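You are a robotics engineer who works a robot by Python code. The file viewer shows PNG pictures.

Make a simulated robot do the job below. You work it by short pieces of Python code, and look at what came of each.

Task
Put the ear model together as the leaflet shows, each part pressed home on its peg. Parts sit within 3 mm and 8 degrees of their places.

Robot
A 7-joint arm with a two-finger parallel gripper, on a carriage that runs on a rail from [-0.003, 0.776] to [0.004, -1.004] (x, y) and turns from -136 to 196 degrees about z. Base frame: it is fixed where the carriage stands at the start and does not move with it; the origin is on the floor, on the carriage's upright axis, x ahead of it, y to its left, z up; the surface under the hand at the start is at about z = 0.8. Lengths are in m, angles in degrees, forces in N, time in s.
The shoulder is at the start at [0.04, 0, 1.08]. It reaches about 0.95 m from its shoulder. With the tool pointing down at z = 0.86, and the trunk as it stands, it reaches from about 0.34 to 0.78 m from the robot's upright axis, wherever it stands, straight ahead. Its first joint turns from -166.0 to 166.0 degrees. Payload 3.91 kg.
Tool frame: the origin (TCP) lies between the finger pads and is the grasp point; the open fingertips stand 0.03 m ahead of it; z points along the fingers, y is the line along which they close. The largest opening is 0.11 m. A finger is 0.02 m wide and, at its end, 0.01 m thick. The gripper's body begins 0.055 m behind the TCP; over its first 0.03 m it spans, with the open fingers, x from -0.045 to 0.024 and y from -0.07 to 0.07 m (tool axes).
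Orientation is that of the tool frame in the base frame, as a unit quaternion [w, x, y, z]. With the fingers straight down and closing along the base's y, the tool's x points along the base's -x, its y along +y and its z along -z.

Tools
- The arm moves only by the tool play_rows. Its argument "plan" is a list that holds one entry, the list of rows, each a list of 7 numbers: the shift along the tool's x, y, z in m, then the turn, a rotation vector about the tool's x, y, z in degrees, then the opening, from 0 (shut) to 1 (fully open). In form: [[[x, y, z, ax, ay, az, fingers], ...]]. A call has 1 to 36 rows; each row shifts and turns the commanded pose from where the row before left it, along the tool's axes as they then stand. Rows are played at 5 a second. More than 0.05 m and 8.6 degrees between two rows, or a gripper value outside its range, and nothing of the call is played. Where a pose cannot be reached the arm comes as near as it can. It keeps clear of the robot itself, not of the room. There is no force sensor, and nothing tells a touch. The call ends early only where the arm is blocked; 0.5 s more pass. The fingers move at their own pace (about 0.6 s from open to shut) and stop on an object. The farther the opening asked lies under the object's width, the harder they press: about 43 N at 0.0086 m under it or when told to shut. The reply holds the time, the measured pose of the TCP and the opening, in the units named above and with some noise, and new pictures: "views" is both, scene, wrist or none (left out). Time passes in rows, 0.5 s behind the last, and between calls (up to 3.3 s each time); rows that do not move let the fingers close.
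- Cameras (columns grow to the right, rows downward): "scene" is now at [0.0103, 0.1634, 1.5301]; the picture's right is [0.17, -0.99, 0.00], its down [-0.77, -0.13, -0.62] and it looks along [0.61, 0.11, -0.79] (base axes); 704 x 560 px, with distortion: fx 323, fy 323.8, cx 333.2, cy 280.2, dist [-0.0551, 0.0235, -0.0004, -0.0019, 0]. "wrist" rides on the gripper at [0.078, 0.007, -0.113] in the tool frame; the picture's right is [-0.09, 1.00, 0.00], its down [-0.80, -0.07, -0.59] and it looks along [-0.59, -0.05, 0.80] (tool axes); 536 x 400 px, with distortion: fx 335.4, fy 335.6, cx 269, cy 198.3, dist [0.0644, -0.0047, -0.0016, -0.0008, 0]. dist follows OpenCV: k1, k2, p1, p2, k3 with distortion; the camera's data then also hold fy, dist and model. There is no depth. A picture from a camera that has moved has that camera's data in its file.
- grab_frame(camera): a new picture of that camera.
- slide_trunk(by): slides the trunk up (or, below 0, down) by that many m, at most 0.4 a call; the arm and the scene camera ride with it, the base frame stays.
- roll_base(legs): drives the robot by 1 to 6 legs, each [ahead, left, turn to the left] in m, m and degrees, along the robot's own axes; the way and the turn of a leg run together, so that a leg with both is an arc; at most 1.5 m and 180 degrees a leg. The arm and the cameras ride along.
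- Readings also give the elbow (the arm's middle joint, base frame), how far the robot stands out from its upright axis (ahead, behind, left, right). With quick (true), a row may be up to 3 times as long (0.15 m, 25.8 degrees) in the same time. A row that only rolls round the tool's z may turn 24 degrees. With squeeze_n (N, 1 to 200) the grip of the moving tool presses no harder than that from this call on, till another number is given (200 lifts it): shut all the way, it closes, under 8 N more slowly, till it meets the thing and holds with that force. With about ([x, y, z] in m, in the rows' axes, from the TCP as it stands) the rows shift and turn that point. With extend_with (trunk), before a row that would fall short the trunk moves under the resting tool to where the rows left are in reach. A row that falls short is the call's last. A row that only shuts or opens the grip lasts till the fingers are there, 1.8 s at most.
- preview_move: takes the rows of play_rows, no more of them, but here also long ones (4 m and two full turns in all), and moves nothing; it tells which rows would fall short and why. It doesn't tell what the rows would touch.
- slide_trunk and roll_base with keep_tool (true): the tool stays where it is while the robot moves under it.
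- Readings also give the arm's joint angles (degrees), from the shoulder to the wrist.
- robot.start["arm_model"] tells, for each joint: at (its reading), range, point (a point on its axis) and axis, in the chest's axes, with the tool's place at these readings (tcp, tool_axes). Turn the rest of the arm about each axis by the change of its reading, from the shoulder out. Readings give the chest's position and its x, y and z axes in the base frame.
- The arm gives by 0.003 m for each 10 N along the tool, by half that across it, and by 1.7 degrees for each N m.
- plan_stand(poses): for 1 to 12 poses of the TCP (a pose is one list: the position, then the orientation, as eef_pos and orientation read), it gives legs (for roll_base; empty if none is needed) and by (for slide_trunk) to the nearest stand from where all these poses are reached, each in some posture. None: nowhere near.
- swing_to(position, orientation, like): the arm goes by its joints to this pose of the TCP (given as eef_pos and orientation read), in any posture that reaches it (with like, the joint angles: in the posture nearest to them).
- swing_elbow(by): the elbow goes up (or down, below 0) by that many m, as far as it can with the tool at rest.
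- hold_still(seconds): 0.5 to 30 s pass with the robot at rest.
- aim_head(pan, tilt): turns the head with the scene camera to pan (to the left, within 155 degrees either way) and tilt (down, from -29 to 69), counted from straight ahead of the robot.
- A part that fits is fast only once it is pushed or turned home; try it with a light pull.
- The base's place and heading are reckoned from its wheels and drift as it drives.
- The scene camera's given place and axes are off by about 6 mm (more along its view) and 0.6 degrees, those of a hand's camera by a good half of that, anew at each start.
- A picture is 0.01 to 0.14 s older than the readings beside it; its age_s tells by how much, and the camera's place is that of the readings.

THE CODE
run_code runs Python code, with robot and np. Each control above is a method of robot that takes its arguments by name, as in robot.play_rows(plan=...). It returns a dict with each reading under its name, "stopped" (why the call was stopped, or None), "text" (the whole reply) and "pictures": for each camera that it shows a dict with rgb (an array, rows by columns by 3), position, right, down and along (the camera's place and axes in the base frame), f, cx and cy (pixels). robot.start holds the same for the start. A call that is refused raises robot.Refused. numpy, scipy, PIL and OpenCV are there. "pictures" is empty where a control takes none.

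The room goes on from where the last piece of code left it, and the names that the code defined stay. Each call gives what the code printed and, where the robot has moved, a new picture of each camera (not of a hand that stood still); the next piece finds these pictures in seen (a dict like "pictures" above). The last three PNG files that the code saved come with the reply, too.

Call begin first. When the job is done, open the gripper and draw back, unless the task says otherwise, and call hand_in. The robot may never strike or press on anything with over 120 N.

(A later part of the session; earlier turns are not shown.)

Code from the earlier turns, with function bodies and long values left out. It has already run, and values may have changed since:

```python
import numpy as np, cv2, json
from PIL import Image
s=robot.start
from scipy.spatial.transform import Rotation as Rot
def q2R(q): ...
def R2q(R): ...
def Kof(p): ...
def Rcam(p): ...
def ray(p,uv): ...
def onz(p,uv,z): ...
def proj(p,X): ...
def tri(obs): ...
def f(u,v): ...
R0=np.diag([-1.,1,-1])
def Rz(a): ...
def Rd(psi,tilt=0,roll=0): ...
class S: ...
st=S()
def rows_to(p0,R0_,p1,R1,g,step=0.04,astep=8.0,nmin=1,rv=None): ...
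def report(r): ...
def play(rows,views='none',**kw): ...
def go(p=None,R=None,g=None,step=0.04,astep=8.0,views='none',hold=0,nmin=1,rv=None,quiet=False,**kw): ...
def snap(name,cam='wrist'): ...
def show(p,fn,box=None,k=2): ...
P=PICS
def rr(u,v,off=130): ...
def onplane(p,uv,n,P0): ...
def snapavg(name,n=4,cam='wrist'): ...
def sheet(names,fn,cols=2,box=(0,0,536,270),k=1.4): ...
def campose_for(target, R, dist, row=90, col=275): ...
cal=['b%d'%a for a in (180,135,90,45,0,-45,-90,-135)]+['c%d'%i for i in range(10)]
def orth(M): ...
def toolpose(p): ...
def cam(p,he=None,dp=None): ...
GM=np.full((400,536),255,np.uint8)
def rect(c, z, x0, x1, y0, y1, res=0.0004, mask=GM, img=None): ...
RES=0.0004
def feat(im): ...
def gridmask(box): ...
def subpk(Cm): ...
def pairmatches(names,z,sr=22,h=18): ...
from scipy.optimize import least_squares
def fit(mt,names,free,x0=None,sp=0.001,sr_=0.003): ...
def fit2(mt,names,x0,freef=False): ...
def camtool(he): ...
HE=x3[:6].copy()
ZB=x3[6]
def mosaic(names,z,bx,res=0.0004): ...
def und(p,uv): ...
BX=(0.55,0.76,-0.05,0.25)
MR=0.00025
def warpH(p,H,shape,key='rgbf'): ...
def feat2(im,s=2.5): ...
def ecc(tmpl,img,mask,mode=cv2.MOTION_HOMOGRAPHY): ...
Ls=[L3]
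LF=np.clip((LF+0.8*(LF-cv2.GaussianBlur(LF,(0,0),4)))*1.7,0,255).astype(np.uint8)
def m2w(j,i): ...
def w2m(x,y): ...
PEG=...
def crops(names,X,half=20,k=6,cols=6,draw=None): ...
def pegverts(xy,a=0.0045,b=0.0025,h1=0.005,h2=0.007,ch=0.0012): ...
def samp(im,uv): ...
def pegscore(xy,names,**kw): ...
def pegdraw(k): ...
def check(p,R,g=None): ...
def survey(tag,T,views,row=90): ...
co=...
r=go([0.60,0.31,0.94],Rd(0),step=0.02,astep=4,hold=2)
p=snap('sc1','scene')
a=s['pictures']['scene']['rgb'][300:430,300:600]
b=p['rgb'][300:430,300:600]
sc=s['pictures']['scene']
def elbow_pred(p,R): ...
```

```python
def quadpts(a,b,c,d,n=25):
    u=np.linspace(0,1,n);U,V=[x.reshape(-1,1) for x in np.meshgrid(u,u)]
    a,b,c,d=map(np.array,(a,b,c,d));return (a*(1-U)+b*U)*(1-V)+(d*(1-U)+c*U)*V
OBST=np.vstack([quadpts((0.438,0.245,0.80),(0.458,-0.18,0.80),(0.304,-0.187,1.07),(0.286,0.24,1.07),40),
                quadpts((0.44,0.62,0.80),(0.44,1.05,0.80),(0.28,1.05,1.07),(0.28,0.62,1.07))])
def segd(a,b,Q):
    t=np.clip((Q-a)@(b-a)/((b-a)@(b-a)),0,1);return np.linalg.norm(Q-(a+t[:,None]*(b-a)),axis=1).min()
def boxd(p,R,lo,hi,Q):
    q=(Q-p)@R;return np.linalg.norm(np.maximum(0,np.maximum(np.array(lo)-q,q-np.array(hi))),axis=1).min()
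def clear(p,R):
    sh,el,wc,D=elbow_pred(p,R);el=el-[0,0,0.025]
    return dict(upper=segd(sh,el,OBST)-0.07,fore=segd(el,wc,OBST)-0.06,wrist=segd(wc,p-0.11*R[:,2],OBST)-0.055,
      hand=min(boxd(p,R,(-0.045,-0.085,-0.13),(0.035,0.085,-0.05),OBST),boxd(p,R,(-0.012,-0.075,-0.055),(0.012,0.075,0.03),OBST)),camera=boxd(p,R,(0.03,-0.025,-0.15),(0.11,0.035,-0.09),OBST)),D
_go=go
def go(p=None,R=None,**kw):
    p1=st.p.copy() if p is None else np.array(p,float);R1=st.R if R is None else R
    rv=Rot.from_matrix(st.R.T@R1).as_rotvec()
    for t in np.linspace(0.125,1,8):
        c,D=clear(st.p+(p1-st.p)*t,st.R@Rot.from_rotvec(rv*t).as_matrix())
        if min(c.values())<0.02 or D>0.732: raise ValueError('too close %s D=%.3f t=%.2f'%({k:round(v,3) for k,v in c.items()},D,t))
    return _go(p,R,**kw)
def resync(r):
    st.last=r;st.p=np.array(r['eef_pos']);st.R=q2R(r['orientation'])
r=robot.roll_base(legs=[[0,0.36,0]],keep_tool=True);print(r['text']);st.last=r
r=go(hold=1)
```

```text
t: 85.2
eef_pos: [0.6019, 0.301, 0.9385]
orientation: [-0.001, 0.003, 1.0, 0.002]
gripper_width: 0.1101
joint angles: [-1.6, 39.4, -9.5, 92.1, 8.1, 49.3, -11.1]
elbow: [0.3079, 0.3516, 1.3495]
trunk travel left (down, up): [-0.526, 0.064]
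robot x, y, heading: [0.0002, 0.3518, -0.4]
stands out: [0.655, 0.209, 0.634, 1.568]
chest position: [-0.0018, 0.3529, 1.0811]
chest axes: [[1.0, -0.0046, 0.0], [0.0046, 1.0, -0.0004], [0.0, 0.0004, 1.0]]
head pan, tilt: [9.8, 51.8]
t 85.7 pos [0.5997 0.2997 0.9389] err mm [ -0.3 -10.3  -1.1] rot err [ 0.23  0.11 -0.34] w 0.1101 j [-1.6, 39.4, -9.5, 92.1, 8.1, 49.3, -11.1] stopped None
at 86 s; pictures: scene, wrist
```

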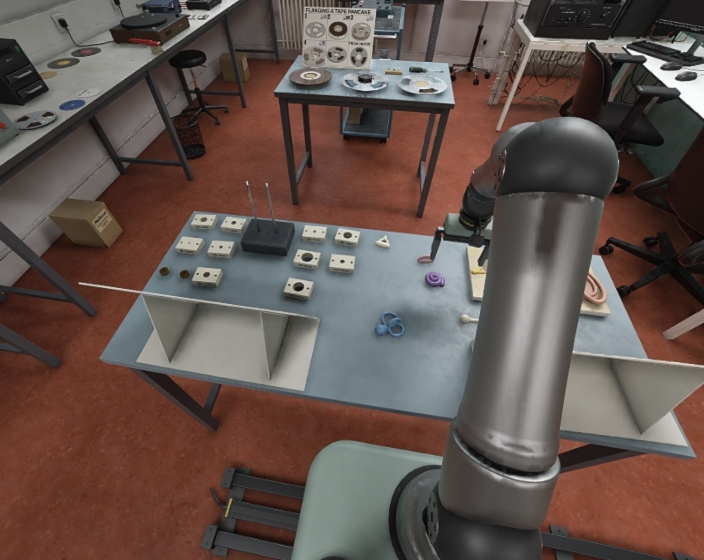

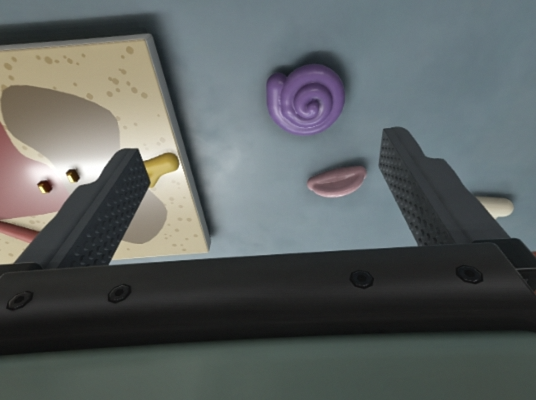

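```python
st.p=np.array([0.6005,0.3003,0.9390]);st.R=Rot.from_rotvec(np.radians([0.1,0.05,-0.3])).as_matrix()@Rd(0)
LB=(0.555,0.76,-0.04,0.24)
def mkref(names):
    global REF,REFF,REFPTS
    REF=mosaic(names,ZB,LB,RES);REFF=feat(REF)
    m=np.zeros(REF.shape[:2],np.uint8)
    def cv(pl): 
        w=np.array([m2w(*q) for q in pl]);return np.round(np.c_[(w[:,1]-LB[2])/RES,(w[:,0]-LB[0])/RES]).astype(np.int32)
    cv2.fillPoly(m,[cv([(45,62),(1112,58),(1116,790),(45,795)])],255)
    for k in PEG: cv2.circle(m,(int((PEG[k][1]-LB[2])/RES),int((PEG[k][0]-LB[0])/RES)),22,0,-1)
    for pl in ([(885,380),(1090,345),(1130,345),(1130,440),(1010,495),(975,485),(975,440),(885,435)],[(405,580),(445,550),(715,720),(715,800),(620,800),(405,610)],[(0,275),(265,280),(265,355),(0,400)],[(0,470),(250,495),(250,585),(0,565)]): cv2.fillPoly(m,[cv(pl)],0)
    m=cv2.erode(m,np.ones((21,21)))
    REFPTS=cv2.goodFeaturesToTrack(REFF,400,0.004,9,mask=m,blockSize=9)[:,0].astype(int)
mkref(cal);print(len(REFPTS))
DR=np.zeros(4)   # board frame = Rz(DR[3]) about C0 * reckoned frame + DR[:3]
C0=np.array([0.65,0.13,0.0])
def r2b(p,R=None):
    q=Rz(DR[3])@(np.array(p)-C0)+C0+DR[:3];return q if R is None else (q,Rz(DR[3])@R)
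def b2r(p,R=None):
    q=Rz(-DR[3])@(np.array(p)-C0-DR[:3])+C0;return q if R is None else (q,Rz(-DR[3])@R)
def meas(p):
    t,Rt=toolpose(p);return (t+p['tcp'])/2,Rot.from_rotvec(Rot.from_matrix(p['Rt']@Rt.T).as_rotvec()*0.3).as_matrix()@Rt
def setpose(p,t1,R1):
    t,Rt=toolpose(p);p['dp']=np.r_[t1-t,Rot.from_matrix(R1@Rt.T).as_rotvec()]
def getpose(p):
    t,Rt=toolpose(p);dp=p.get('dp',np.zeros(6));return t+dp[:3],Rot.from_rotvec(dp[3:]).as_matrix()@Rt
def prior(p): setpose(p,*r2b(*meas(p)));return p
def locate(p,mask=GM,srs=(10,3),h=11,sp=0.003,srot=0.1,verbose=True,thr=0.8):
    prior(p);mu=p['dp'].copy()
    for sr in srs:
        c=cam(p);im,m=rect(c,ZB,*LB,res=RES,mask=mask);F=feat(im);m=cv2.erode(m.astype(np.uint8),np.ones((2*h+5,2*h+5)),borderValue=0)
        Xs=[];Us=[]
        for j,i in REFPTS:
            if not m[i,j] or i-h-sr<0 or j-h-sr<0 or i+h+sr+1>F.shape[0] or j+h+sr+1>F.shape[1]: continue
            k=subpk(cv2.matchTemplate(F[i-h-sr:i+h+sr+1,j-h-sr:j+h+sr+1],REFF[i-h:i+h+1,j-h:j+h+1],cv2.TM_CCOEFF_NORMED))
            if k is None or k[2]<thr: continue
            X=np.array([LB[0]+i*RES,LB[2]+j*RES,ZB]);Xs.append(X);Us.append(X+[(k[0]-sr)*RES,(k[1]-sr)*RES,0])
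        if len(Xs)<6: print('locate: too few',len(Xs));return None
        Xs=np.array(Xs);Us=np.array(Us);med=np.median(Us-Xs,0);U=proj(c,Us)
        x0=p['dp'].copy();x0[:3]-=med
        def res(x):
            e=(proj(cam(p,dp=x),Xs)-U)/0.25;nn=np.linalg.norm(e,axis=1,keepdims=True)+1e-9
            return np.r_[(e*np.sqrt(np.log1p(nn**2))/nn).ravel(),(x-mu)/np.array([sp]*3+[np.radians(srot)]*3)]
        o=least_squares(res,x0,x_scale=0.001);p['dp']=o.x
    e=np.linalg.norm(proj(cam(p),Xs)-U,axis=1);sd=np.sqrt(np.diag(np.linalg.inv(o.jac.T@o.jac)))
    if verbose: print('loc n',len(Xs),'inl',(e<0.6).sum(),'med px %.2f'%np.median(e),'vs prior mm',np.round((o.x-mu)[:3]*1e3,2),'deg',np.round(np.degrees((o.x-mu)[3:]),2),'sd',np.round(sd[:3]*1e3,2))
    return getpose(p)
def drift(names):
    global DR
    D=[]
    for n in names:
        o=locate(P[n],srs=(30,6,3),sp=0.01,srot=0.5)
        if o is None: continue
        t,R=meas(P[n]);D.append((t,R)+o)
    yaw=np.mean([np.degrees(Rot.from_matrix(d[3]@d[1].T).as_rotvec()[2]) for d in D])
    ts=np.array([d[2]-(Rz(yaw)@(d[0]-C0)+C0) for d in D]);DR=np.r_[ts.mean(0),yaw];print('DR',DR*[1e3,1e3,1e3,1],'sd',ts.std(0)*1e3)
ds=[]
for i,(x,y,psi) in enumerate([(0.62,0.18,0),(0.64,0.17,-45),(0.65,0.16,-90),(0.63,0.19,-60)]):
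    go([x,y,0.93],Rd(psi),hold=4);snapavg('d%d'%i,2);ds.append('d%d'%i)
drift(ds)
```

```text
214
t 87.4 pos [0.6201 0.181  0.9301] err mm [0.1 1.  0.1] rot err [0.23 0.11 0.  ] w 0.1101 j [10.4, 45.6, -9.1, 81.8, 8.3, 53.5, -22.2] stopped None
t 89.5 pos [0.6395 0.1688 0.9309] err mm [-0.5 -1.2  0.9] rot err [0.04 0.11 0.08] w 0.1101 j [5.4, 49.8, -19.0, 75.7, 17.2, 57.5, 17.3] stopped None
t 91.6 pos [0.6497 0.1593 0.9301] err mm [-0.3 -0.7  0.1] rot err [0.08 0.08 0.16] w 0.1101 j [1.7, 53.4, -28.1, 71.7, 25.8, 61.2, 57.1] stopped None
t 93.3 pos [0.6303 0.1904 0.9299] err mm [ 0.3  0.4 -0.1] rot err [ 0.16  0.04 -0.16] w 0.1101 j [0.7, 48.5, -23.2, 79.9, 21.0, 56.0, 31.1] stopped None
loc n 91 inl 90 med px 0.08 vs prior mm [-0.14 -1.49  0.07] deg [-0.    0.08 -0.09] sd [0.08 0.1  0.09]
loc n 55 inl 53 med px 0.09 vs prior mm [ 0.23 -0.22 -0.53] deg [ 0.02  0.   -0.05] sd [0.17 0.15 0.1 ]
loc n 82 inl 81 med px 0.07 vs prior mm [ 0.39 -0.27  0.2 ] deg [ 0.11 -0.01  0.  ] sd [0.12 0.09 0.09]
loc n 66 inl 66 med px 0.08 vs prior mm [-0.37 -0.74 -0.38] deg [-0.03  0.04  0.06] sd [0.16 0.1  0.14]
DR [ 0.0113 -0.6835 -0.1621 -0.018 ] sd [0.3022 0.5113 0.3018]
at 93 s; pictures: scene, wrist
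```

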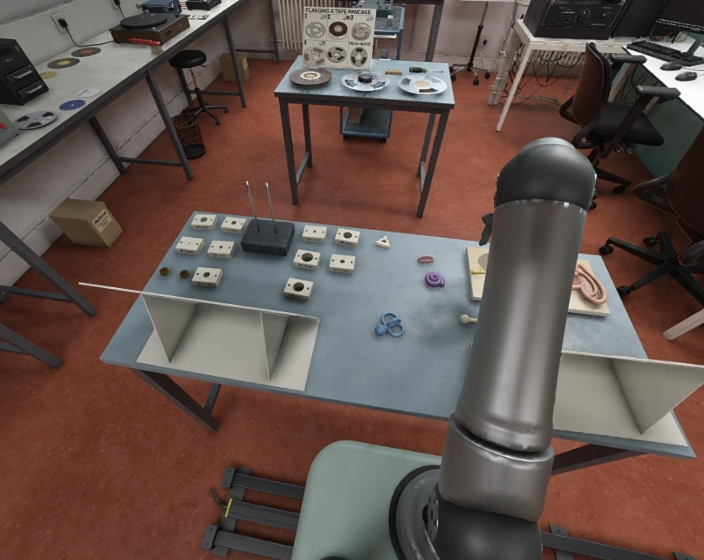

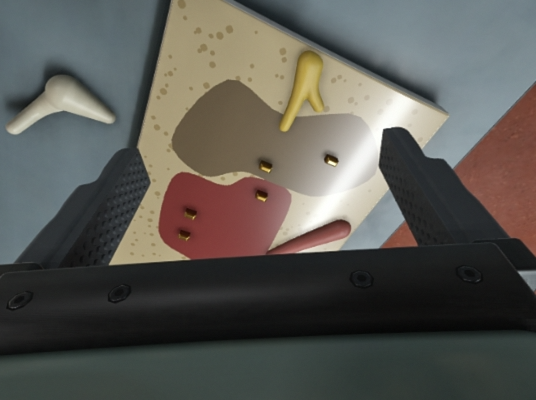

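```python
def survey(tag,T,views,row=90,i0=0,zmin=0.875):
    out=[]
    for i,(psi,ti,ro,d) in enumerate(views):
        R=Rd(psi,ti,ro);p=campose_for(T,R,d,row=row)
        low=min((p+R@np.array(q))[2] for q in [(sx*0.01,sy*0.075,0.03) for sx in(-1,1) for sy in (-1,1)]+[(0.11,0,-0.1),(-0.045,0.07,-0.055),(-0.045,-0.07,-0.055)])
        if low<zmin-0.03: print('skip low',psi,ti,low);continue
        t=check(p,R)
        if 'every row is in reach' not in t: print('skip',psi,ti,t[:120]);continue
        try: r=go(p,R,hold=4,quiet=True)
        except ValueError as e: print('skip',psi,ti,e);continue
        n='%s%d'%(tag,i+i0);prior(snapavg(n,3));out.append(n)
        print(n,p,r['joint angles'],r['elbow'])
    return out
for n in ('co0','co2','co3','co4'): setpose(P[n],*meas(P[n]))
go([0.625,0.30,0.93],Rd(-90))
co=['co0','co2','co3','co4']+survey('co',[0.625,0.33,0.81],[(-90,15,0,0.21),(-90,-40,0,0.21),(-45,0,0,0.21),(0,12,0,0.21),(0,-40,0,0.21),(60,-20,0,0.21),(90,0,0,0.2),(135,0,0,0.2)],i0=5)
Image.fromarray(crops(co,[0.625,0.33,0.81],half=64,k=3,cols=4)).save('a.png')
```

```text
t 94.7 pos [0.6256 0.3008 0.9292] err mm [ 0.6  0.8 -0.8] rot err [ 0.08 -0.08 -0.24] w 0.1101 j [-14.5, 46.6, -29.6, 86.5, 26.5, 53.9, 66.8] stopped None
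co5 [0.6205 0.2977 0.8902] [-2.9, 49.4, -19.9, 86.0, 36.7, 55.8, 55.4] [0.3511, 0.3537, 1.2996]
co6 [0.6205 0.3771 0.8825] [-45.3, 66.3, -50.6, 83.0, 8.1, 54.1, 98.4] [0.3078, 0.5866, 1.212]
co7 [0.6292 0.3194 0.8958] [-7.3, 47.4, -15.5, 86.0, 14.9, 48.9, 31.3] [0.3407, 0.3802, 1.3116]
co8 [0.6531 0.3255 0.8918] [-0.6, 56.5, -5.1, 67.3, 4.1, 68.6, -4.7] [0.3749, 0.352, 1.2583]
co9 [0.5779 0.3255 0.8825] [12.8, 36.3, 10.7, 124.7, 5.6, -20.3, -12.4] [0.2881, 0.3034, 1.3649]
co10 [0.6191 0.3109 0.8942] [42.1, 53.8, 46.9, 95.4, -28.6, 38.0, -50.1] [0.2943, 0.156, 1.285]
co11 [0.6296 0.3437 0.8864] [26.7, 55.1, 41.4, 86.2, -41.7, 55.2, -62.9] [0.3413, 0.2246, 1.2776]
co12 [0.6186 0.343  0.8864] [32.4, 57.9, 50.2, 88.9, -50.1, 58.1, -102.5] [0.3366, 0.1953, 1.2626]
at 112 s; pictures: scene, wrist, a.png
```

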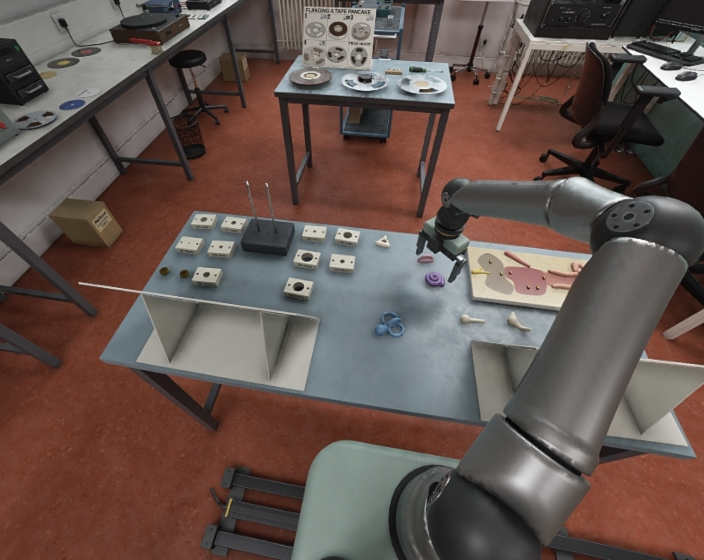

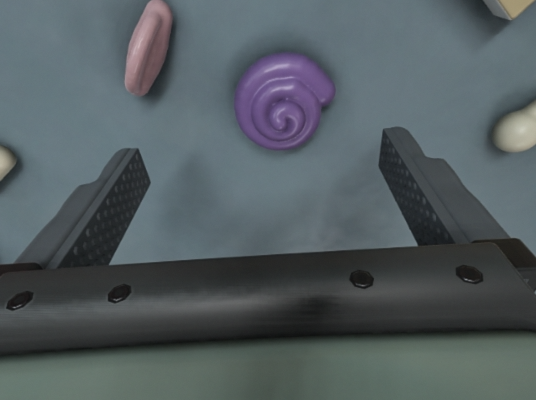

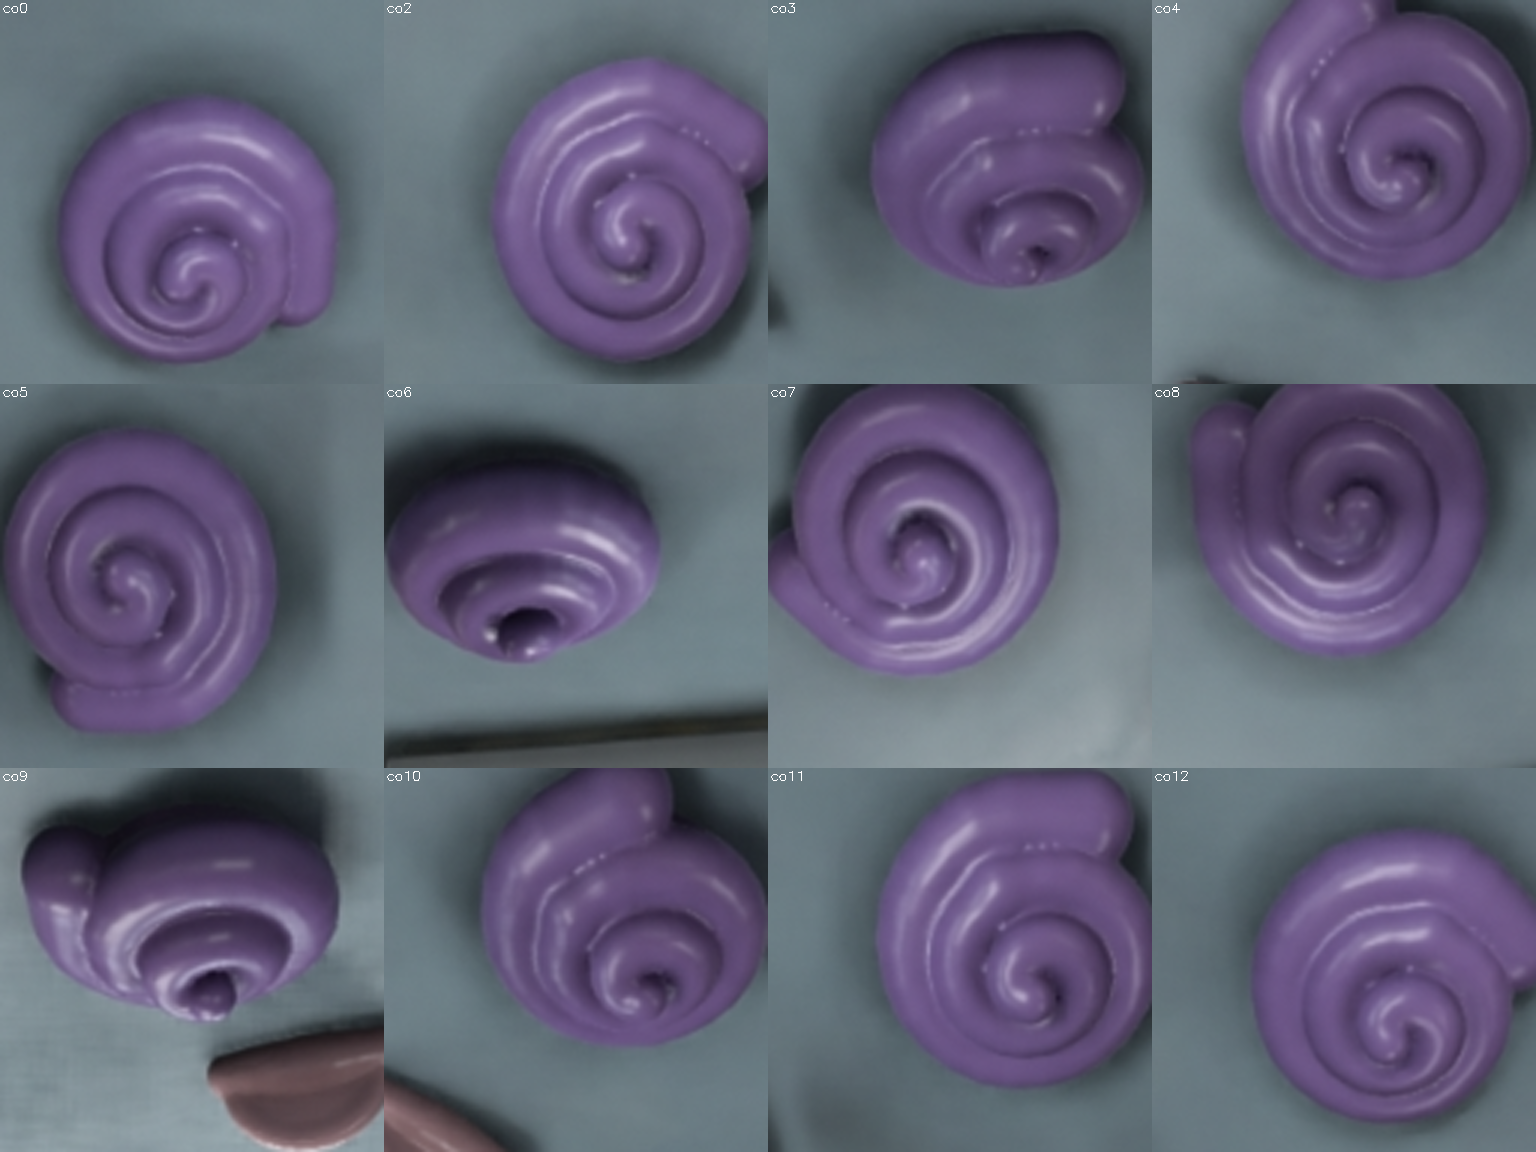

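```python
from scipy.interpolate import CubicSpline
from scipy.ndimage import gaussian_filter1d
def chroma(im,kind):
    g=np.log(cv2.GaussianBlur(np.asarray(im,np.float32),(0,0),0.7)+8);R,G,B=g[...,0],g[...,1],g[...,2]
    if kind=='purple': return ((R+B)/2-G>0.13)&(B-R>-0.02)
    if kind=='blue': return (B-R>0.36)
    if kind=='pink': return (R-G>0.10)&(B-R<-0.05)
    if kind=='bone': return (R-B>0.0)
def contour(img,m,seed=None,excl=None,holes=False,w=1.5,sg=0.6,step=2,minhole=25,dark=False):
    img=np.asarray(img,np.float32);m=cv2.morphologyEx(m.astype(np.uint8),cv2.MORPH_OPEN,np.ones((3,3)))
    n,lab,stt,cen=cv2.connectedComponentsWithStats(m)
    if seed is not None:
        ii,jj=np.nonzero(lab*(stt[lab,4]>60));k=np.argmin((jj-seed[0])**2+(ii-seed[1])**2);m=(lab==lab[ii[k],jj[k]]).astype(np.uint8)
    cs,hh=cv2.findContours(m,cv2.RETR_CCOMP if holes else cv2.RETR_EXTERNAL,cv2.CHAIN_APPROX_NONE)
    sm=cv2.GaussianBlur(img,(0,0),sg);out=[]
    for c in cs:
        if len(c)<minhole: continue
        c=gaussian_filter1d(c[:,0].astype(float),1.5,axis=0,mode='wrap');t=np.roll(c,-1,0)-np.roll(c,1,0);t/=np.linalg.norm(t,axis=1,keepdims=True)+1e-9
        nn=np.c_[-t[:,1],t[:,0]];c=c[::step]+0.5*nn[::step];nn=nn[::step]
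        o=np.arange(-w,w+.01,0.1);Q=c[:,None]+nn[:,None]*o[None,:,None]
        if dark: g=-samp(sm.sum(2),Q.reshape(-1,2)).reshape(len(c),-1)
        else: g=np.linalg.norm(samp(sm,(Q+nn[:,None]*0.6).reshape(-1,2))-samp(sm,(Q-nn[:,None]*0.6).reshape(-1,2)),axis=1).reshape(len(c),-1)
        k=gaussian_filter1d(g,3,axis=1,mode='nearest').argmax(1);ok=(k>0)&(k<len(o)-1)
        q=np.where(ok[:,None],c+nn*o[k][:,None],c);out.append(q)
    q=np.vstack(out);ok=(q[:,0]>3)&(q[:,1]>3)&(q[:,0]<img.shape[1]-4)&(q[:,1]<img.shape[0]-4);q=q[ok]
    if excl is not None: q=q[excl[np.round(q[:,1]).astype(int),np.round(q[:,0]).astype(int)]>0]
    return q
def raysd(O,D,Cs,rs):
    oc=Cs@D.T-np.sum(O*D,1)[None]
    d2=np.sum(Cs*Cs,1)[:,None]-2*Cs@O.T+np.sum(O*O,1)[None]-oc*oc
    return (np.sqrt(np.maximum(d2,1e-14))-rs[:,None]).min(0)
def rob(e,s_): 
    e=e/s_;return np.sign(e)*np.sqrt(np.log1p(e*e))
def place(M,pose):  # pose: x,y,z,yaw[,rx,ry]
    R=Rz(pose[3])
    if len(pose)>4: R=Rot.from_rotvec(np.radians([pose[4],pose[5],0])).as_matrix()@R
    return M[0]@R.T+np.array(pose[:3]),M[1]
def sil(c,Cs,rs,k=4):
    uv=proj(c,Cs);Xc=(Cs-c['position'])@Rcam(c);out=[]
    v=Cs-c['position'];L=np.linalg.norm(v,axis=1,keepdims=True);v=v/L
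    a=np.cross(v,[0.3,0.9,0.1]);a/=np.linalg.norm(a,axis=1,keepdims=True);b=np.cross(v,a);th=np.linspace(0,2*np.pi,40,endpoint=False)
    rr_=rs[:,None]/np.sqrt(1-(rs[:,None]/L)**2)
    X=(Cs[:,None]+rr_[...,None]*(a[:,None]*np.cos(th)[None,:,None]+b[:,None]*np.sin(th)[None,:,None])).reshape(-1,3)
    D=X-c['position'];D/=np.linalg.norm(D,axis=1,keepdims=True)
    return X[raysd(np.tile(c['position'],(len(X),1)),D,Cs,rs)>-0.00002]
def overlay(names,M,pts=None,half=64,k=3,cols=4,X=None):
    out=[];X=M[0].mean(0) if X is None else X
    for n in names:
        c=cam(P[n]);u,v=proj(c,X)[0];u0,v0=int(round(u))-half,int(round(v))-half
        im=cv2.copyMakeBorder(c['rgb'],300,300,300,300,cv2.BORDER_CONSTANT)[v0+300:v0+300+2*half,u0+300:u0+300+2*half]
        im=cv2.resize(im,None,fx=k,fy=k,interpolation=cv2.INTER_CUBIC)
        for q,col in ([(pts[n],(255,255,0))] if pts and n in pts else [])+[(proj(c,sil(c,*M)),(0,255,0))]:
            for a,b in (q-[u0,v0]+0.5)*k-0.5: cv2.circle(im,(int(a*16),int(b*16)),10,col,-1,cv2.LINE_AA,4)
        cv2.putText(im,n,(2,12),0,0.45,(255,255,255));out.append(im)
    while len(out)%cols: out.append(np.zeros_like(out[0]))
    return np.vstack([np.hstack(out[i:i+cols]) for i in range(0,len(out),cols)])
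def fitmodel(names,pts,mf,x0,priorf,free=True,sp=0.00045,s_=0.0003):
    cs=[cam(P[n]) for n in names];Ds=[ray(c,pts[n]) for c,n in zip(cs,names)]
    D=np.vstack(Ds);idx=np.concatenate([[i]*len(d) for i,d in enumerate(Ds)]);O=np.array([c['position'] for c in cs]);m=len(x0)
    def res(x,s_=s_,raw=False):
        dp=x[m:].reshape(-1,3)*1e-3;Cs,rs=mf(x[:m]);ce=Cs.mean(0)
        e=raysd((O+dp)[idx]-ce,D,Cs-ce,rs)
        if raw: return e
        return np.r_[rob(e,s_)*0.5,priorf(x[:m]),dp.ravel()/(sp if free else 1e-5)]
    x=np.r_[x0,np.zeros(3*len(names))]
    for ss in (0.003,s_): x=least_squares(res,x,args=(ss,),max_nfev=40).x
    e=res(x,raw=True);print('rms mm %.2f med %.2f'%(np.sqrt(np.mean(e**2))*1e3,np.median(np.abs(e))*1e3),'dp sd',x[m:].std())
    return x[:m],x[m:].reshape(-1,3)*1e-3
PT={}
for n in co: PT[n]=contour(P[n]['rgbf'],chroma(P[n]['rgbf'],'purple'),proj(cam(P[n]),[0.622,0.325,0.81])[0],GM)
KT=np.array([0,25,50,90,135,180,225,270,315,360,450,540,630,720,810,900.])
tt=np.r_[np.arange(0,400,4.),np.arange(400,901,12.)]
def coch(x):
    n=len(KT);rho=CubicSpline(KT,x[3:3+n])(tt);z=CubicSpline(KT[[0,3,5,7,9,11,13,15]],x[3+n:11+n])(tt);r=CubicSpline(KT[[0,5,9,13,15]],x[11+n:16+n])(tt);a=np.radians(x[2]+tt)
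    return np.c_[x[0]+rho*np.cos(a),x[1]+rho*np.sin(a),800+z]*1e-3,r*1e-3
x0=np.r_[620,325,240,np.interp(KT,[0,50,360,900],[26,23,15,2]),np.interp(KT[[0,3,5,7,9,11,13,15]],[0,900],[8,28]),[7.5,7.5,6.5,4.5,3.5]]
def pr(x):
    d=x-x0;return np.r_[d[:2]/4,d[2]/30,d[3:19]/4,np.diff(d[3:19],2)/1.5,d[19:27]/6,np.diff(d[19:27],2)/1.5,d[27:]/2]
xc,dps=fitmodel(co,PT,coch,x0,pr);print(xc)
Mc=coch(xc);print('lowest',(Mc[0][:,2]-Mc[1]).min(),'top',(Mc[0][:,2]+Mc[1]).max())
for n,d in zip(co,dps): P[n]['dp'][:3]+=d
Image.fromarray(overlay(co,Mc)).save('a.png')
```

```text
rms mm 0.45 med 0.10 dp sd 0.42012337491638535
[612.8002 330.567  241.3689  23.0037  21.4847  21.7088  21.2102  20.8014  20.1671  19.1782  17.5965  15.4254  13.6165  11.493    9.9848   8.4042
   6.7128   4.7412   2.787    5.4801   6.4755   7.8684   9.0394  10.7167  15.089   19.4077  23.7194   8.2801   7.2708   7.5274   4.4595   3.1314]
lowest 0.7972000230993864 top 0.826679295818674
at 112 s; pictures: a.png
```

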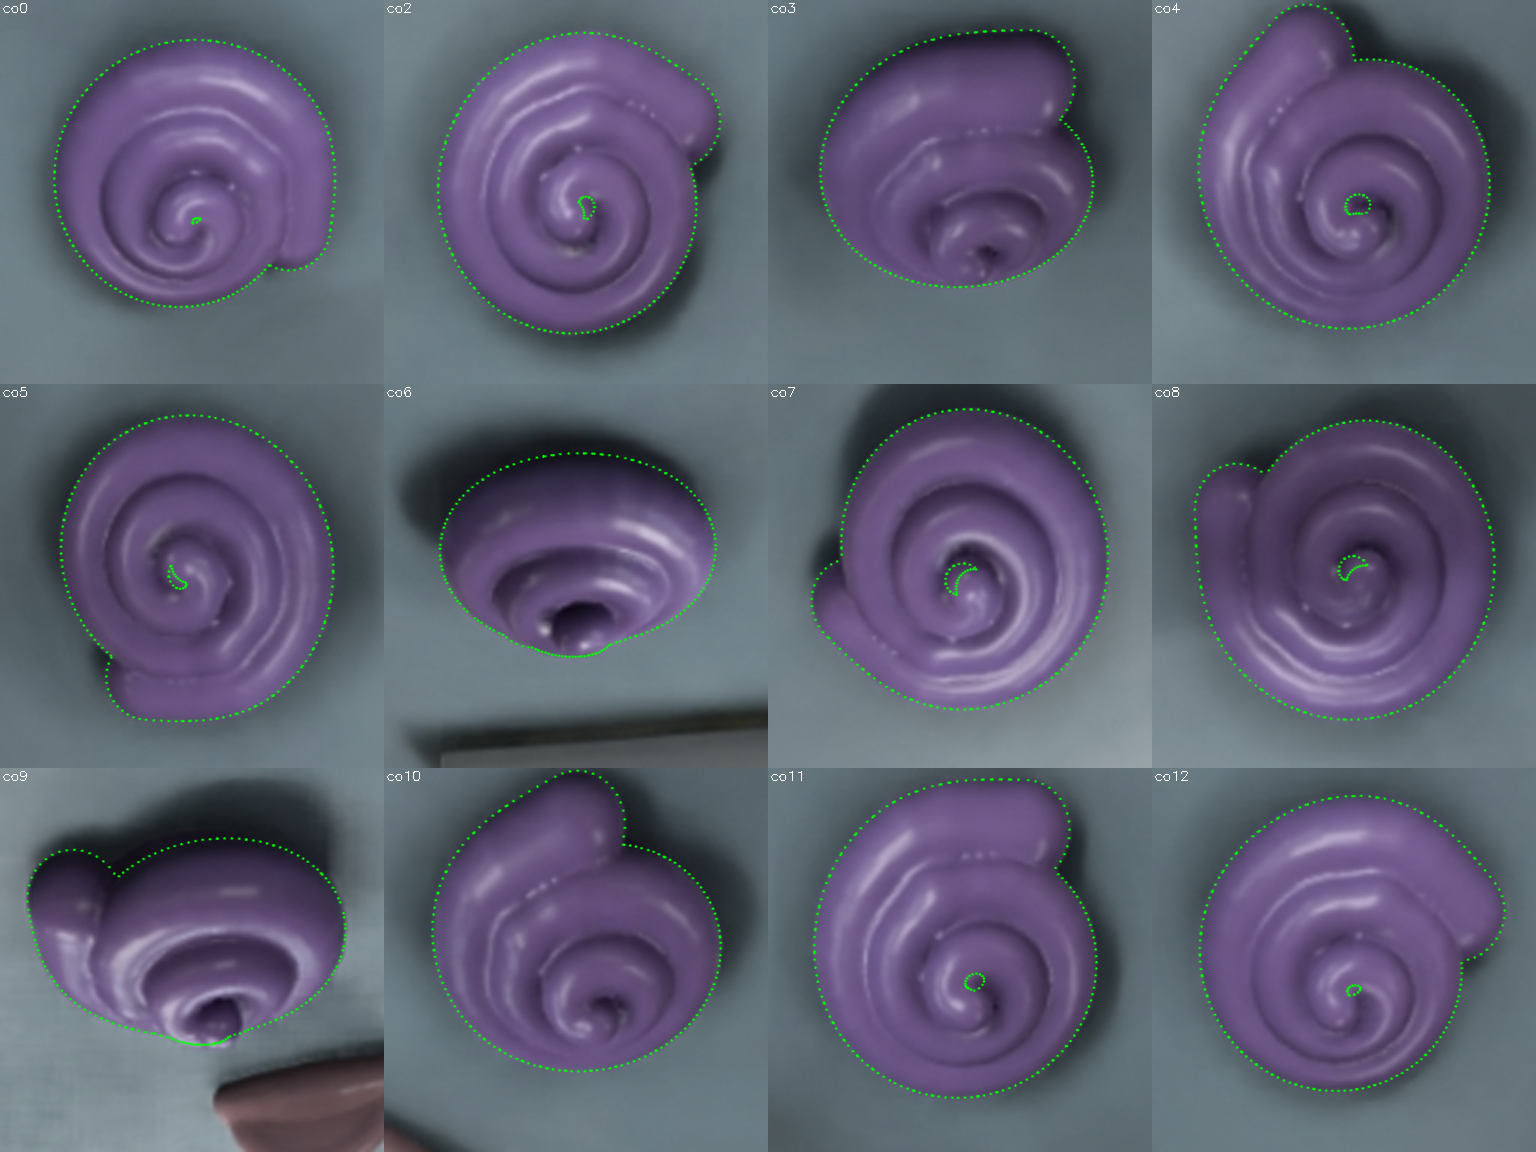

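```python
LF0=np.mean(Ls[:4],0).astype(np.float32)
def leafpts(M,sel=None,w=7):
    # dark stroke of the leaflet near the model's top-view outline
    Cs,rs=M;th=np.linspace(0,2*np.pi,72,endpoint=False);N=np.c_[np.cos(th),np.sin(th)]
    X=(Cs[:,None,:2]+rs[:,None,None]*N[None]).reshape(-1,2);NN=np.tile(N,(len(Cs),1))
    ok=(np.linalg.norm(X[:,None]-Cs[None,:,:2],axis=2)-rs[None]).min(1)>-0.00001
    X,NN=X[ok],NN[ok];_,ix=np.unique(np.round(X/0.001).astype(int),axis=0,return_index=True);X,NN=X[ix],NN[ix]
    if sel is not None: k=sel(X);X,NN=X[k],NN[k]
    q=np.c_[(X[:,1]-BX[2])/MR,(X[:,0]-BX[0])/MR];nq=NN[:,::-1];o=np.arange(-w,w+.01,0.25)
    g=np.log(np.maximum(LF0,1).sum(2));g=cv2.GaussianBlur(g,(0,0),1.5)-cv2.GaussianBlur(g,(0,0),4)
    v=samp(g,(q[:,None]+nq[:,None]*o[None,:,None]).reshape(-1,2)).reshape(len(q),-1);k=v.argmin(1);ok=(k>0)&(k<len(o)-1)
    q=(q+nq*o[k][:,None])[ok];return np.c_[BX[0]+q[:,1]*MR,BX[2]+q[:,0]*MR]
def leaffit(M,pose,sel=None,fn='a.png',half=170,ws=(14,8,6)):
    x=np.r_[pose[0]*1e3,pose[1]*1e3,pose[2],0.5]
    for w in ws:
        Q=leafpts(place(M,[x[0]*1e-3,x[1]*1e-3,0,x[2]]),sel,w)
        def res(x,raw=False):
            Cs,rs=place(M,[x[0]*1e-3,x[1]*1e-3,0,x[2]]);e=(np.linalg.norm(Q[:,None]-Cs[None,:,:2],axis=2)-rs[None]).min(1)-x[3]*1e-3
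            return e if raw else rob(e,0.0003 if w<10 else 0.001)
        x=least_squares(res,x).x
    print('leaf pose',x,'n',len(Q),'med',np.median(np.abs(res(x,True)))*1e3)
    Cs,rs=place(M,[x[0]*1e-3,x[1]*1e-3,0,x[2]]);j0,i0=(w2m(*Cs.mean(0)[:2])-half).astype(int)
    im=cv2.resize(LF[i0:i0+2*half,j0:j0+2*half],None,fx=3,fy=3,interpolation=cv2.INTER_CUBIC)
    th=np.linspace(0,2*np.pi,72,endpoint=False);N=np.c_[np.cos(th),np.sin(th)];X=(Cs[:,None,:2]+rs[:,None,None]*N[None]).reshape(-1,2)
    X=X[(np.linalg.norm(X[:,None]-Cs[None,:,:2],axis=2)-rs[None]).min(1)>-0.00001]
    for pts,col in ((Q,(255,255,0)),(X,(0,255,0)),([PEG[k] for k in PEG],(255,0,0))):
        for q in pts: a,b=(w2m(*q)-[j0,i0]+.5)*3;cv2.circle(im,(int(a),int(b)),2,col,-1)
    Image.fromarray(im).save(fn);return np.array([x[0]*1e-3,x[1]*1e-3,x[2]])
ZT=0.798
o0=np.array([xc[0]*1e-3,xc[1]*1e-3,ZT]);M0=(Mc[0]-o0,Mc[1])
lp_=leaffit(M0,[0.6955,0.1685,-24],sel=lambda X:np.linalg.norm(X-PEG['cochlea'],axis=1)>0.015)
MODEL={};TAB={}
def adopt(k,M0,o0,lp_):
    # model in its final heading, origin at the socket's mouth; pose on the table
    Cs,rs=place(M0,[lp_[0],lp_[1],0,lp_[2]]);MODEL[k]=(Cs-np.r_[PEG[k],0],rs)
    TAB[k]=np.r_[o0+Rz(-lp_[2])@np.r_[PEG[k]-lp_[:2],0],-lp_[2]];print(k,'on table',TAB[k])
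adopt('cochlea',M0,o0,lp_)
def zdraw(c):
    return [(np.array([[0.5635+0.0*t,0.2293,z] if 0 else [0.5635+t*0.185,0.2293+t*0.0012,z] for t in np.linspace(0.42+0.0,0.47,3)]),col) for z,col in ((0.820,(0,255,0)),(0.80,(255,0,0)),(0.795,(0,0,255)),(0.79,(255,255,0)))]
Image.fromarray(crops(['co6','d2','co5'],[0.645,0.23,0.81],half=40,k=6,cols=3,draw=zdraw)).save('b.png')
```

```text
leaf pose [693.8648 168.4729 -22.8971   0.1542] n 192 med 0.0968391083823328
cochlea on table [ 0.6127  0.3318  0.798  22.8971]
at 112 s; pictures: a.png, b.png
```

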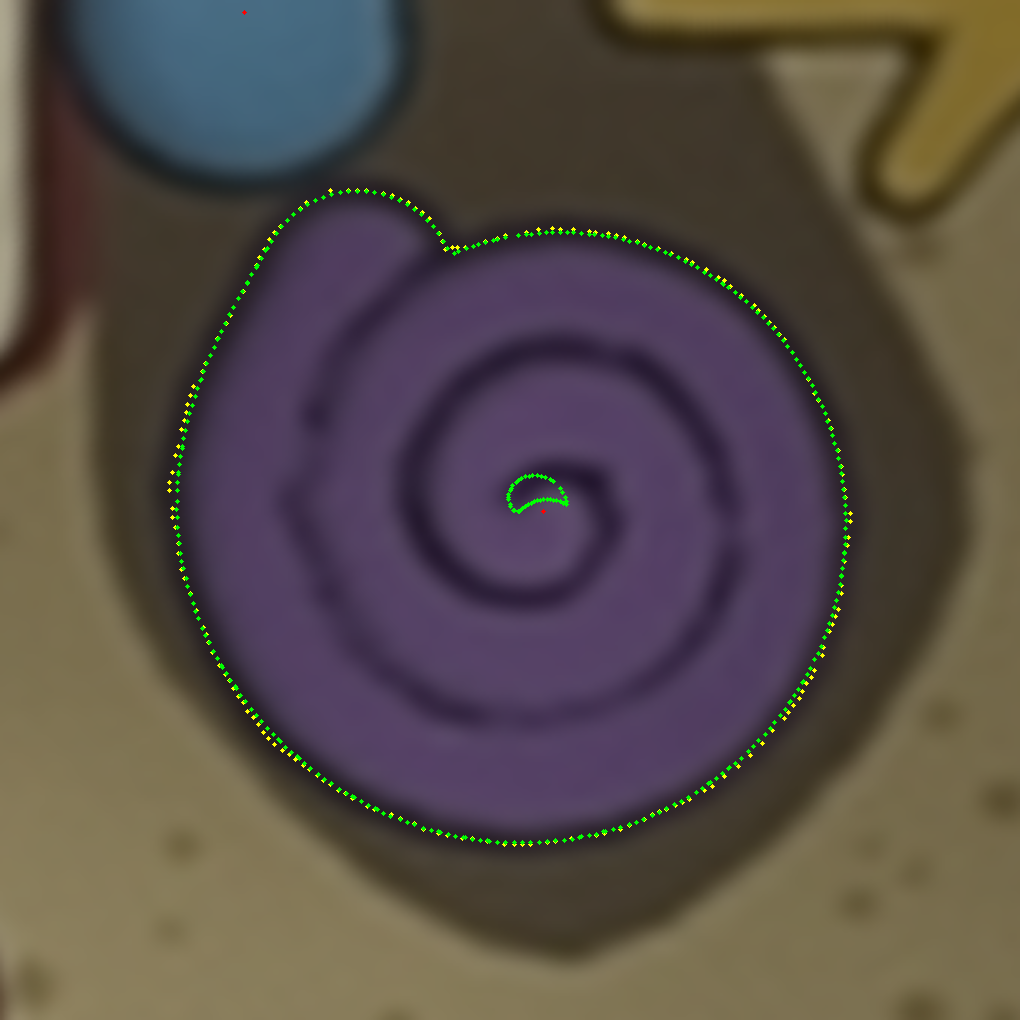

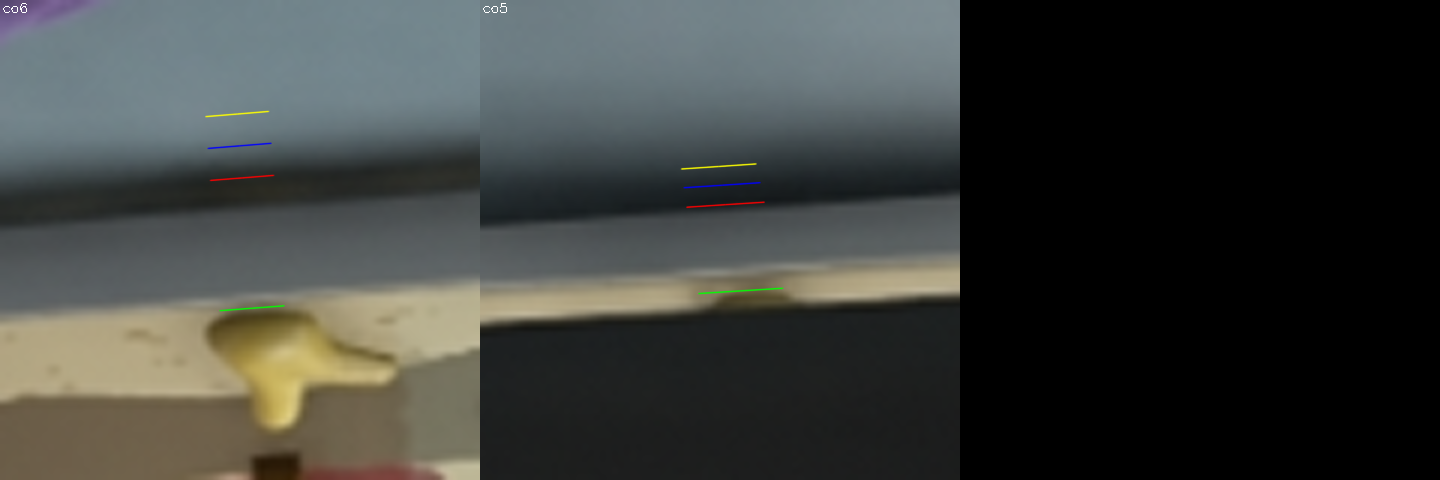

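```python
KIND={'cochlea':'purple','canals':'blue','drum':'pink','stapes':'bone','incus':'bone','malleus':'bone'}
CT=camtool(HE)
def gmask(w,mar=2):
    m=np.zeros((400,536),np.uint8)
    for sy in (-1,1):
        for (z0,z1,th,xw) in ((0.03,0.0,0.0105,0.0102),(0.012,-0.055,0.023,0.0115)):
            V=np.array([(sx*xw,sy*(w/2+d)+0.0003,z) for sx in (-1,1) for d in (0,th) for z in (z0,z1)])
            cv2.fillConvexPoly(m,np.round(cv2.convexHull(proj(CT,V).astype(np.float32))[:,0]).astype(np.int32),255)
    cv2.fillPoly(m,[np.array([(0,262),(536,236),(536,400),(0,400)])],255)
    return 255-cv2.dilate(m,np.ones((2*mar+1,2*mar+1)))
def posefit(k,names,pose0,sig,inhand=False,holes=False,gate=0.004,pts=None,verbose=True):
    # pose (x,y,z,yaw,rx,ry); in the board frame, or in the hand frame (tool frame turned by R0, so z is up)
    pose0=np.r_[pose0,0,0][:6].astype(float);M=MODEL[k];O=[];D=[];cs=[]
    for n in names:
        p=P[n]
        if inhand:
            c=dict(p);c['position']=R0@CT['position'];c['right'],c['down'],c['along']=(R0@Rcam(CT)).T
        else: c=cam(p)
        Cs,rs=place(M,pose0);gm=gmask(p['w']);sd=proj(c,Cs[np.argmax(rs)])[0]
        if pts is None:
            # only what lies near the expected outline
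            reg=np.zeros((400,536),np.uint8)
            for (u,v),r_,L in zip(proj(c,Cs),rs,(Cs-c['position'])@c['along']): cv2.circle(reg,(int(u),int(v)),int((r_+gate+0.001)/L*360),1,-1)
            q=contour(p['rgbf'],chroma(p['rgbf'],KIND[k])&(reg>0),None,gm&cv2.erode(reg*255,np.ones((5,5))),holes=holes,step=1)
        else: q=pts[n]
        PT[n]=q;d=ray(c,q);D.append(d);O.append(np.tile(c['position'],(len(d),1)));cs.append(c)
    O=np.vstack(O);D=np.vstack(D);sc_=np.array([1e-3]*3+[1]*3);sig=np.array(sig,float)
    def res(x,s_,raw=False):
        Cs,rs=place(M,pose0+x*sc_);ce=Cs.mean(0);e=raysd(O-ce,D,Cs-ce,rs)
        return e if raw else np.r_[rob(e,s_)*0.35,x/sig]
    x=np.zeros(6)
    for s_ in (0.0015,0.0006,0.00025): o=least_squares(res,x,args=(s_,));x=o.x
    e=res(x,0,True);pose=pose0+x*sc_
    if verbose: print(k,'pose mm/deg',np.round(pose/sc_,2),'change',np.round(x,2),'n',len(e),'med %.2f'%(np.median(np.abs(e))*1e3),'sd',np.round(np.sqrt(np.diag(np.linalg.inv(o.jac.T@o.jac))),2))
    st.fitcams=cs;return pose
def drawfit(c,M,pts,fn,half=75,k=6,extra=()):
    u,v=proj(c,M[0].mean(0))[0];u0,v0=int(round(u))-half,int(round(v))-half
    im=cv2.copyMakeBorder(c['rgb'],300,300,300,300,cv2.BORDER_CONSTANT)[v0+300:v0+300+2*half,u0+300:u0+300+2*half]
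    im=cv2.resize(im,None,fx=k,fy=k,interpolation=cv2.INTER_CUBIC)
    for q,col in [(pts,(255,255,0)),(proj(c,sil(c,*M)),(0,255,0))]+[(proj(c,X),col) for X,col in extra]:
        if q is None: continue
        for a,b in (q-[u0,v0]+0.5)*k-0.5: cv2.circle(im,(int(a*16),int(b*16)),16,col,-1,cv2.LINE_AA,4)
    if fn: Image.fromarray(im).save(fn)
    return im
def extent(k,psi):
    Cs,rs=MODEL[k];v=Rz(psi)@[0,1,0];u=Rz(psi)@[1,0,0];a=Cs@v+rs;b=Cs@v-rs
    return dict(w=a.max()-b.min(),mid=(a.max()+b.min())/2,c1=np.r_[Cs[a.argmax()]@u,Cs[a.argmax(),2]],c2=np.r_[Cs[b.argmin()]@u,Cs[b.argmin(),2]])
for a in (0,20,-20,90): print(a,extent('cochlea',a))
def tcp_for(pose,grip):
    # grip: (x,y,z of the TCP in the part's frame, heading)
    return np.array(pose[:3])+Rz(pose[3])@np.array(grip[:3]),Rd(pose[3]+grip[3])
GR={'cochlea':(0.0005,extent('cochlea',0)['mid'],0.033,0)}
p,R=b2r(*tcp_for(TAB['cochlea'],GR['cochlea']));print(p)
go([0.62,0.33,0.90],Rd(80),g=0.072/0.11)
go(p+[0,0,0.045],R,hold=4)
prior(snapavg('g',3));ps=posefit('cochlea',['g'],TAB['cochlea'],[3,3,0.5,3,0.1,0.1])
drawfit(cam(P['g']),place(MODEL['cochlea'],ps),PT['g'],'a.png')
```

```text
0 {'w': np.float64(0.05578989355699164), 'mid': np.float64(-0.0026682286978762983), 'c1': array([0.0008, 0.0105]), 'c2': array([-0.0002,  0.0079])}
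20 {'w': np.float64(0.05492760822443558), 'mid': np.float64(-0.0026111331113332324), 'c1': array([0.0017, 0.0107]), 'c2': array([-0.0021,  0.0082])}
-20 {'w': np.float64(0.056227370043407804), 'mid': np.float64(-0.00248558521454164), 'c1': array([0.0012, 0.0102]), 'c2': array([0.0002, 0.0077])}
90 {'w': np.float64(0.05429949407905234), 'mid': np.float64(-0.0004664664425790034), 'c1': array([-0.0155,  0.0075]), 'c2': array([-0.0017,  0.0093])}
[0.6141 0.3302 0.8312]
t 113.5 pos [0.6196 0.3293 0.9   ] err mm [-0.4 -0.7  0. ] rot err [ 0.16 -0.01 -0.14] w 0.0721 j [28.3, 52.0, 40.4, 88.8, -38.9, 54.0, -55.4] stopped None
t 116.0 pos [0.6146 0.3292 0.876 ] err mm [ 0.5 -1.  -0.2] rot err [0.34 0.07 0.04] w 0.0721 j [20.4, 49.7, 27.0, 90.2, -28.0, 47.0, -5.3] stopped None
cochlea pose mm/deg [612.15 331.66 797.89  22.87  -0.     0.02] change [-0.55 -0.16 -0.11 -0.03 -0.    0.02] n 281 med 0.09 sd [0.14 0.08 0.29 0.48 0.1  0.1 ]
at 116 s; pictures: scene, wrist, a.png
```

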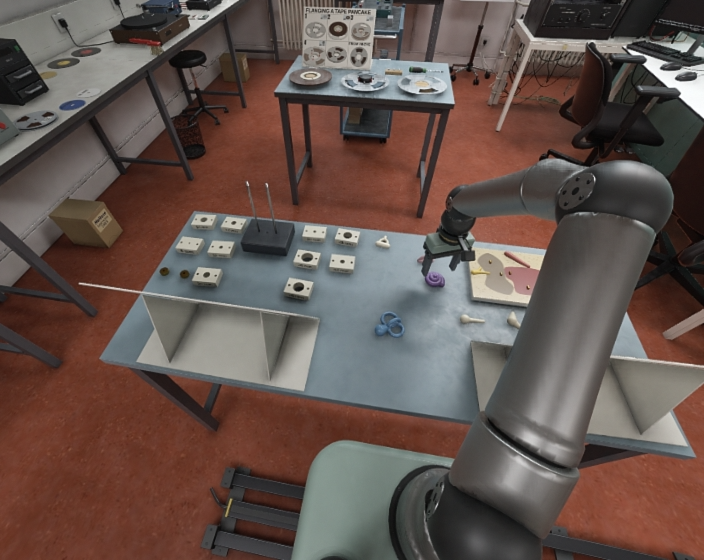

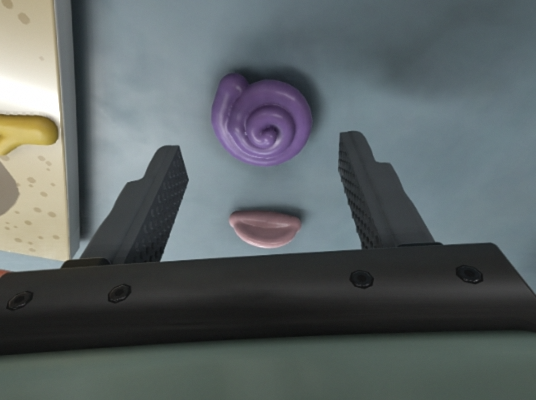

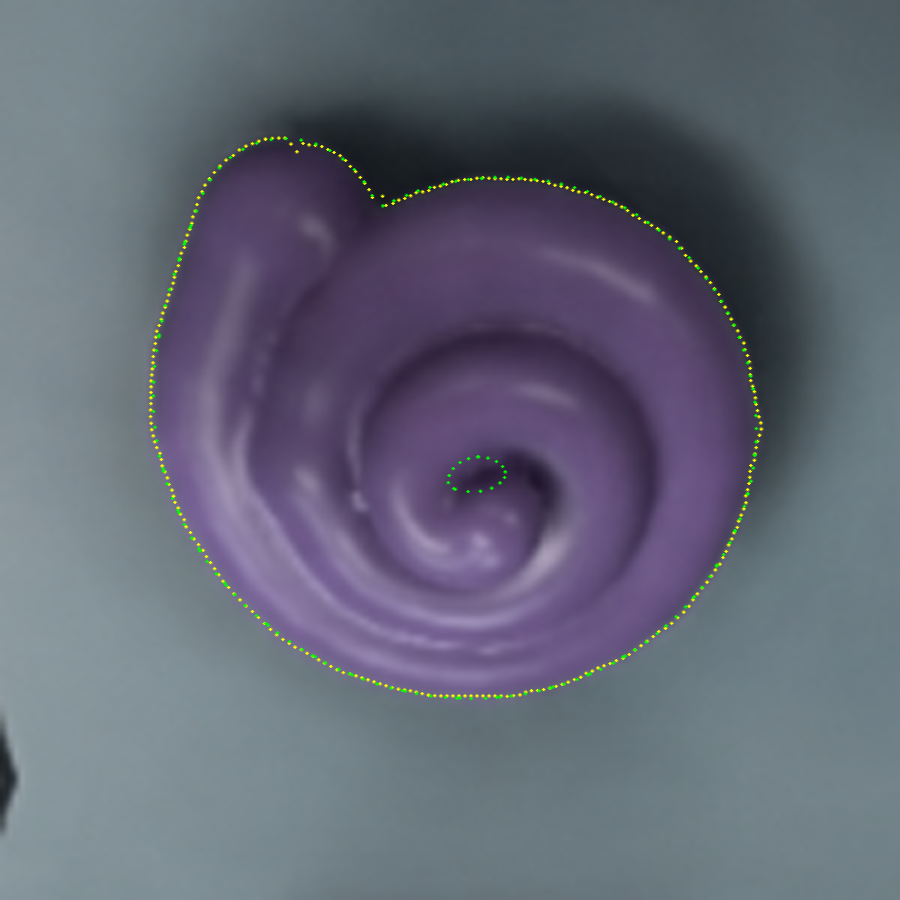

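```python
def handpose0(k):
    g=GR[k];return np.r_[-(Rz(-g[3])@np.array(g[:3])),-g[3],0,0]
def inhand(k,pose0,name='h',sig=(3,3,1.5,4,3,3),fn=None,**kw):
    snapavg(name,3);hp=posefit(k,[name],pose0,sig,inhand=True,**kw)
    im=drawfit(st.fitcams[0],place(MODEL[k],hp),PT[name],fn,half=85,k=4);return hp,im
k='cochlea'
go(p,R,step=0.012,hold=3)
h0,i0=inhand(k,handpose0(k),sig=(3,3,1.5,2,0.3,0.3))
go(g=0.058/0.11,hold=2)
go(g=0.0,hold=4,squeeze_n=40)
h1,i1=inhand(k,h0,sig=(2,2,1,3,2,2))
go(p+[0,0,0.015],step=0.005,hold=1)
go(p+[0,0,0.07],step=0.02,hold=3)
h2,i2=inhand(k,h1,sig=(2,2,1,3,2,2))
Image.fromarray(np.hstack([i1,i2])).save('a.png')
```

```text
t 117.5 pos [0.6112 0.331  0.8304] err mm [-2.9  0.8 -0.8] rot err [0.34 0.07 0.04] w 0.0721 j [18.8, 53.9, 24.7, 90.1, -29.5, 42.7, -4.2] stopped None
cochlea pose mm/deg [  0.63   1.4  -33.1   -0.09   0.04   0.14] change [ 1.13 -1.26 -0.1  -0.09  0.04  0.14] n 336 med 0.09 sd [0.19 0.08 0.27 0.44 0.27 0.27]
t 118.5 pos [0.6112 0.331  0.8304] err mm [-2.9  0.8 -0.8] rot err [0.34 0.07 0.04] w 0.0579 j [18.8, 53.9, 24.7, 90.1, -29.5, 42.7, -4.2] stopped None
t 119.9 pos [0.6112 0.331  0.8304] err mm [-2.9  0.8 -0.8] rot err [0.34 0.07 0.04] w 0.0555 j [18.8, 53.9, 24.7, 90.1, -29.5, 42.7, -4.2] stopped None
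cochlea pose mm/deg [  0.61   2.92 -32.97  -0.54  -0.02   0.55] change [-0.02  1.51  0.12 -0.45 -0.06  0.41] n 254 med 0.07 sd [0.33 0.12 0.46 0.49 0.67 0.64]
t 120.8 pos [0.6138 0.3299 0.8446] err mm [-0.3 -0.3 -1.6] rot err [0.34 0.07 0.04] w 0.0555 j [19.2, 52.5, 25.3, 90.1, -28.9, 44.0, -4.7] stopped None
t 122.1 pos [0.6139 0.3304 0.9014] err mm [-0.2  0.2  0.2] rot err [0.34 0.07 0.04] w 0.0555 j [20.6, 47.1, 27.4, 90.1, -26.1, 49.3, -6.7] stopped None
cochlea pose mm/deg [  0.91   2.97 -33.15  -0.43   0.59  -0.02] change [ 0.3   0.05 -0.17  0.11  0.6  -0.57] n 260 med 0.09 sd [0.32 0.12 0.44 0.49 0.66 0.64]
at 122 s; pictures: scene, wrist, a.png
```

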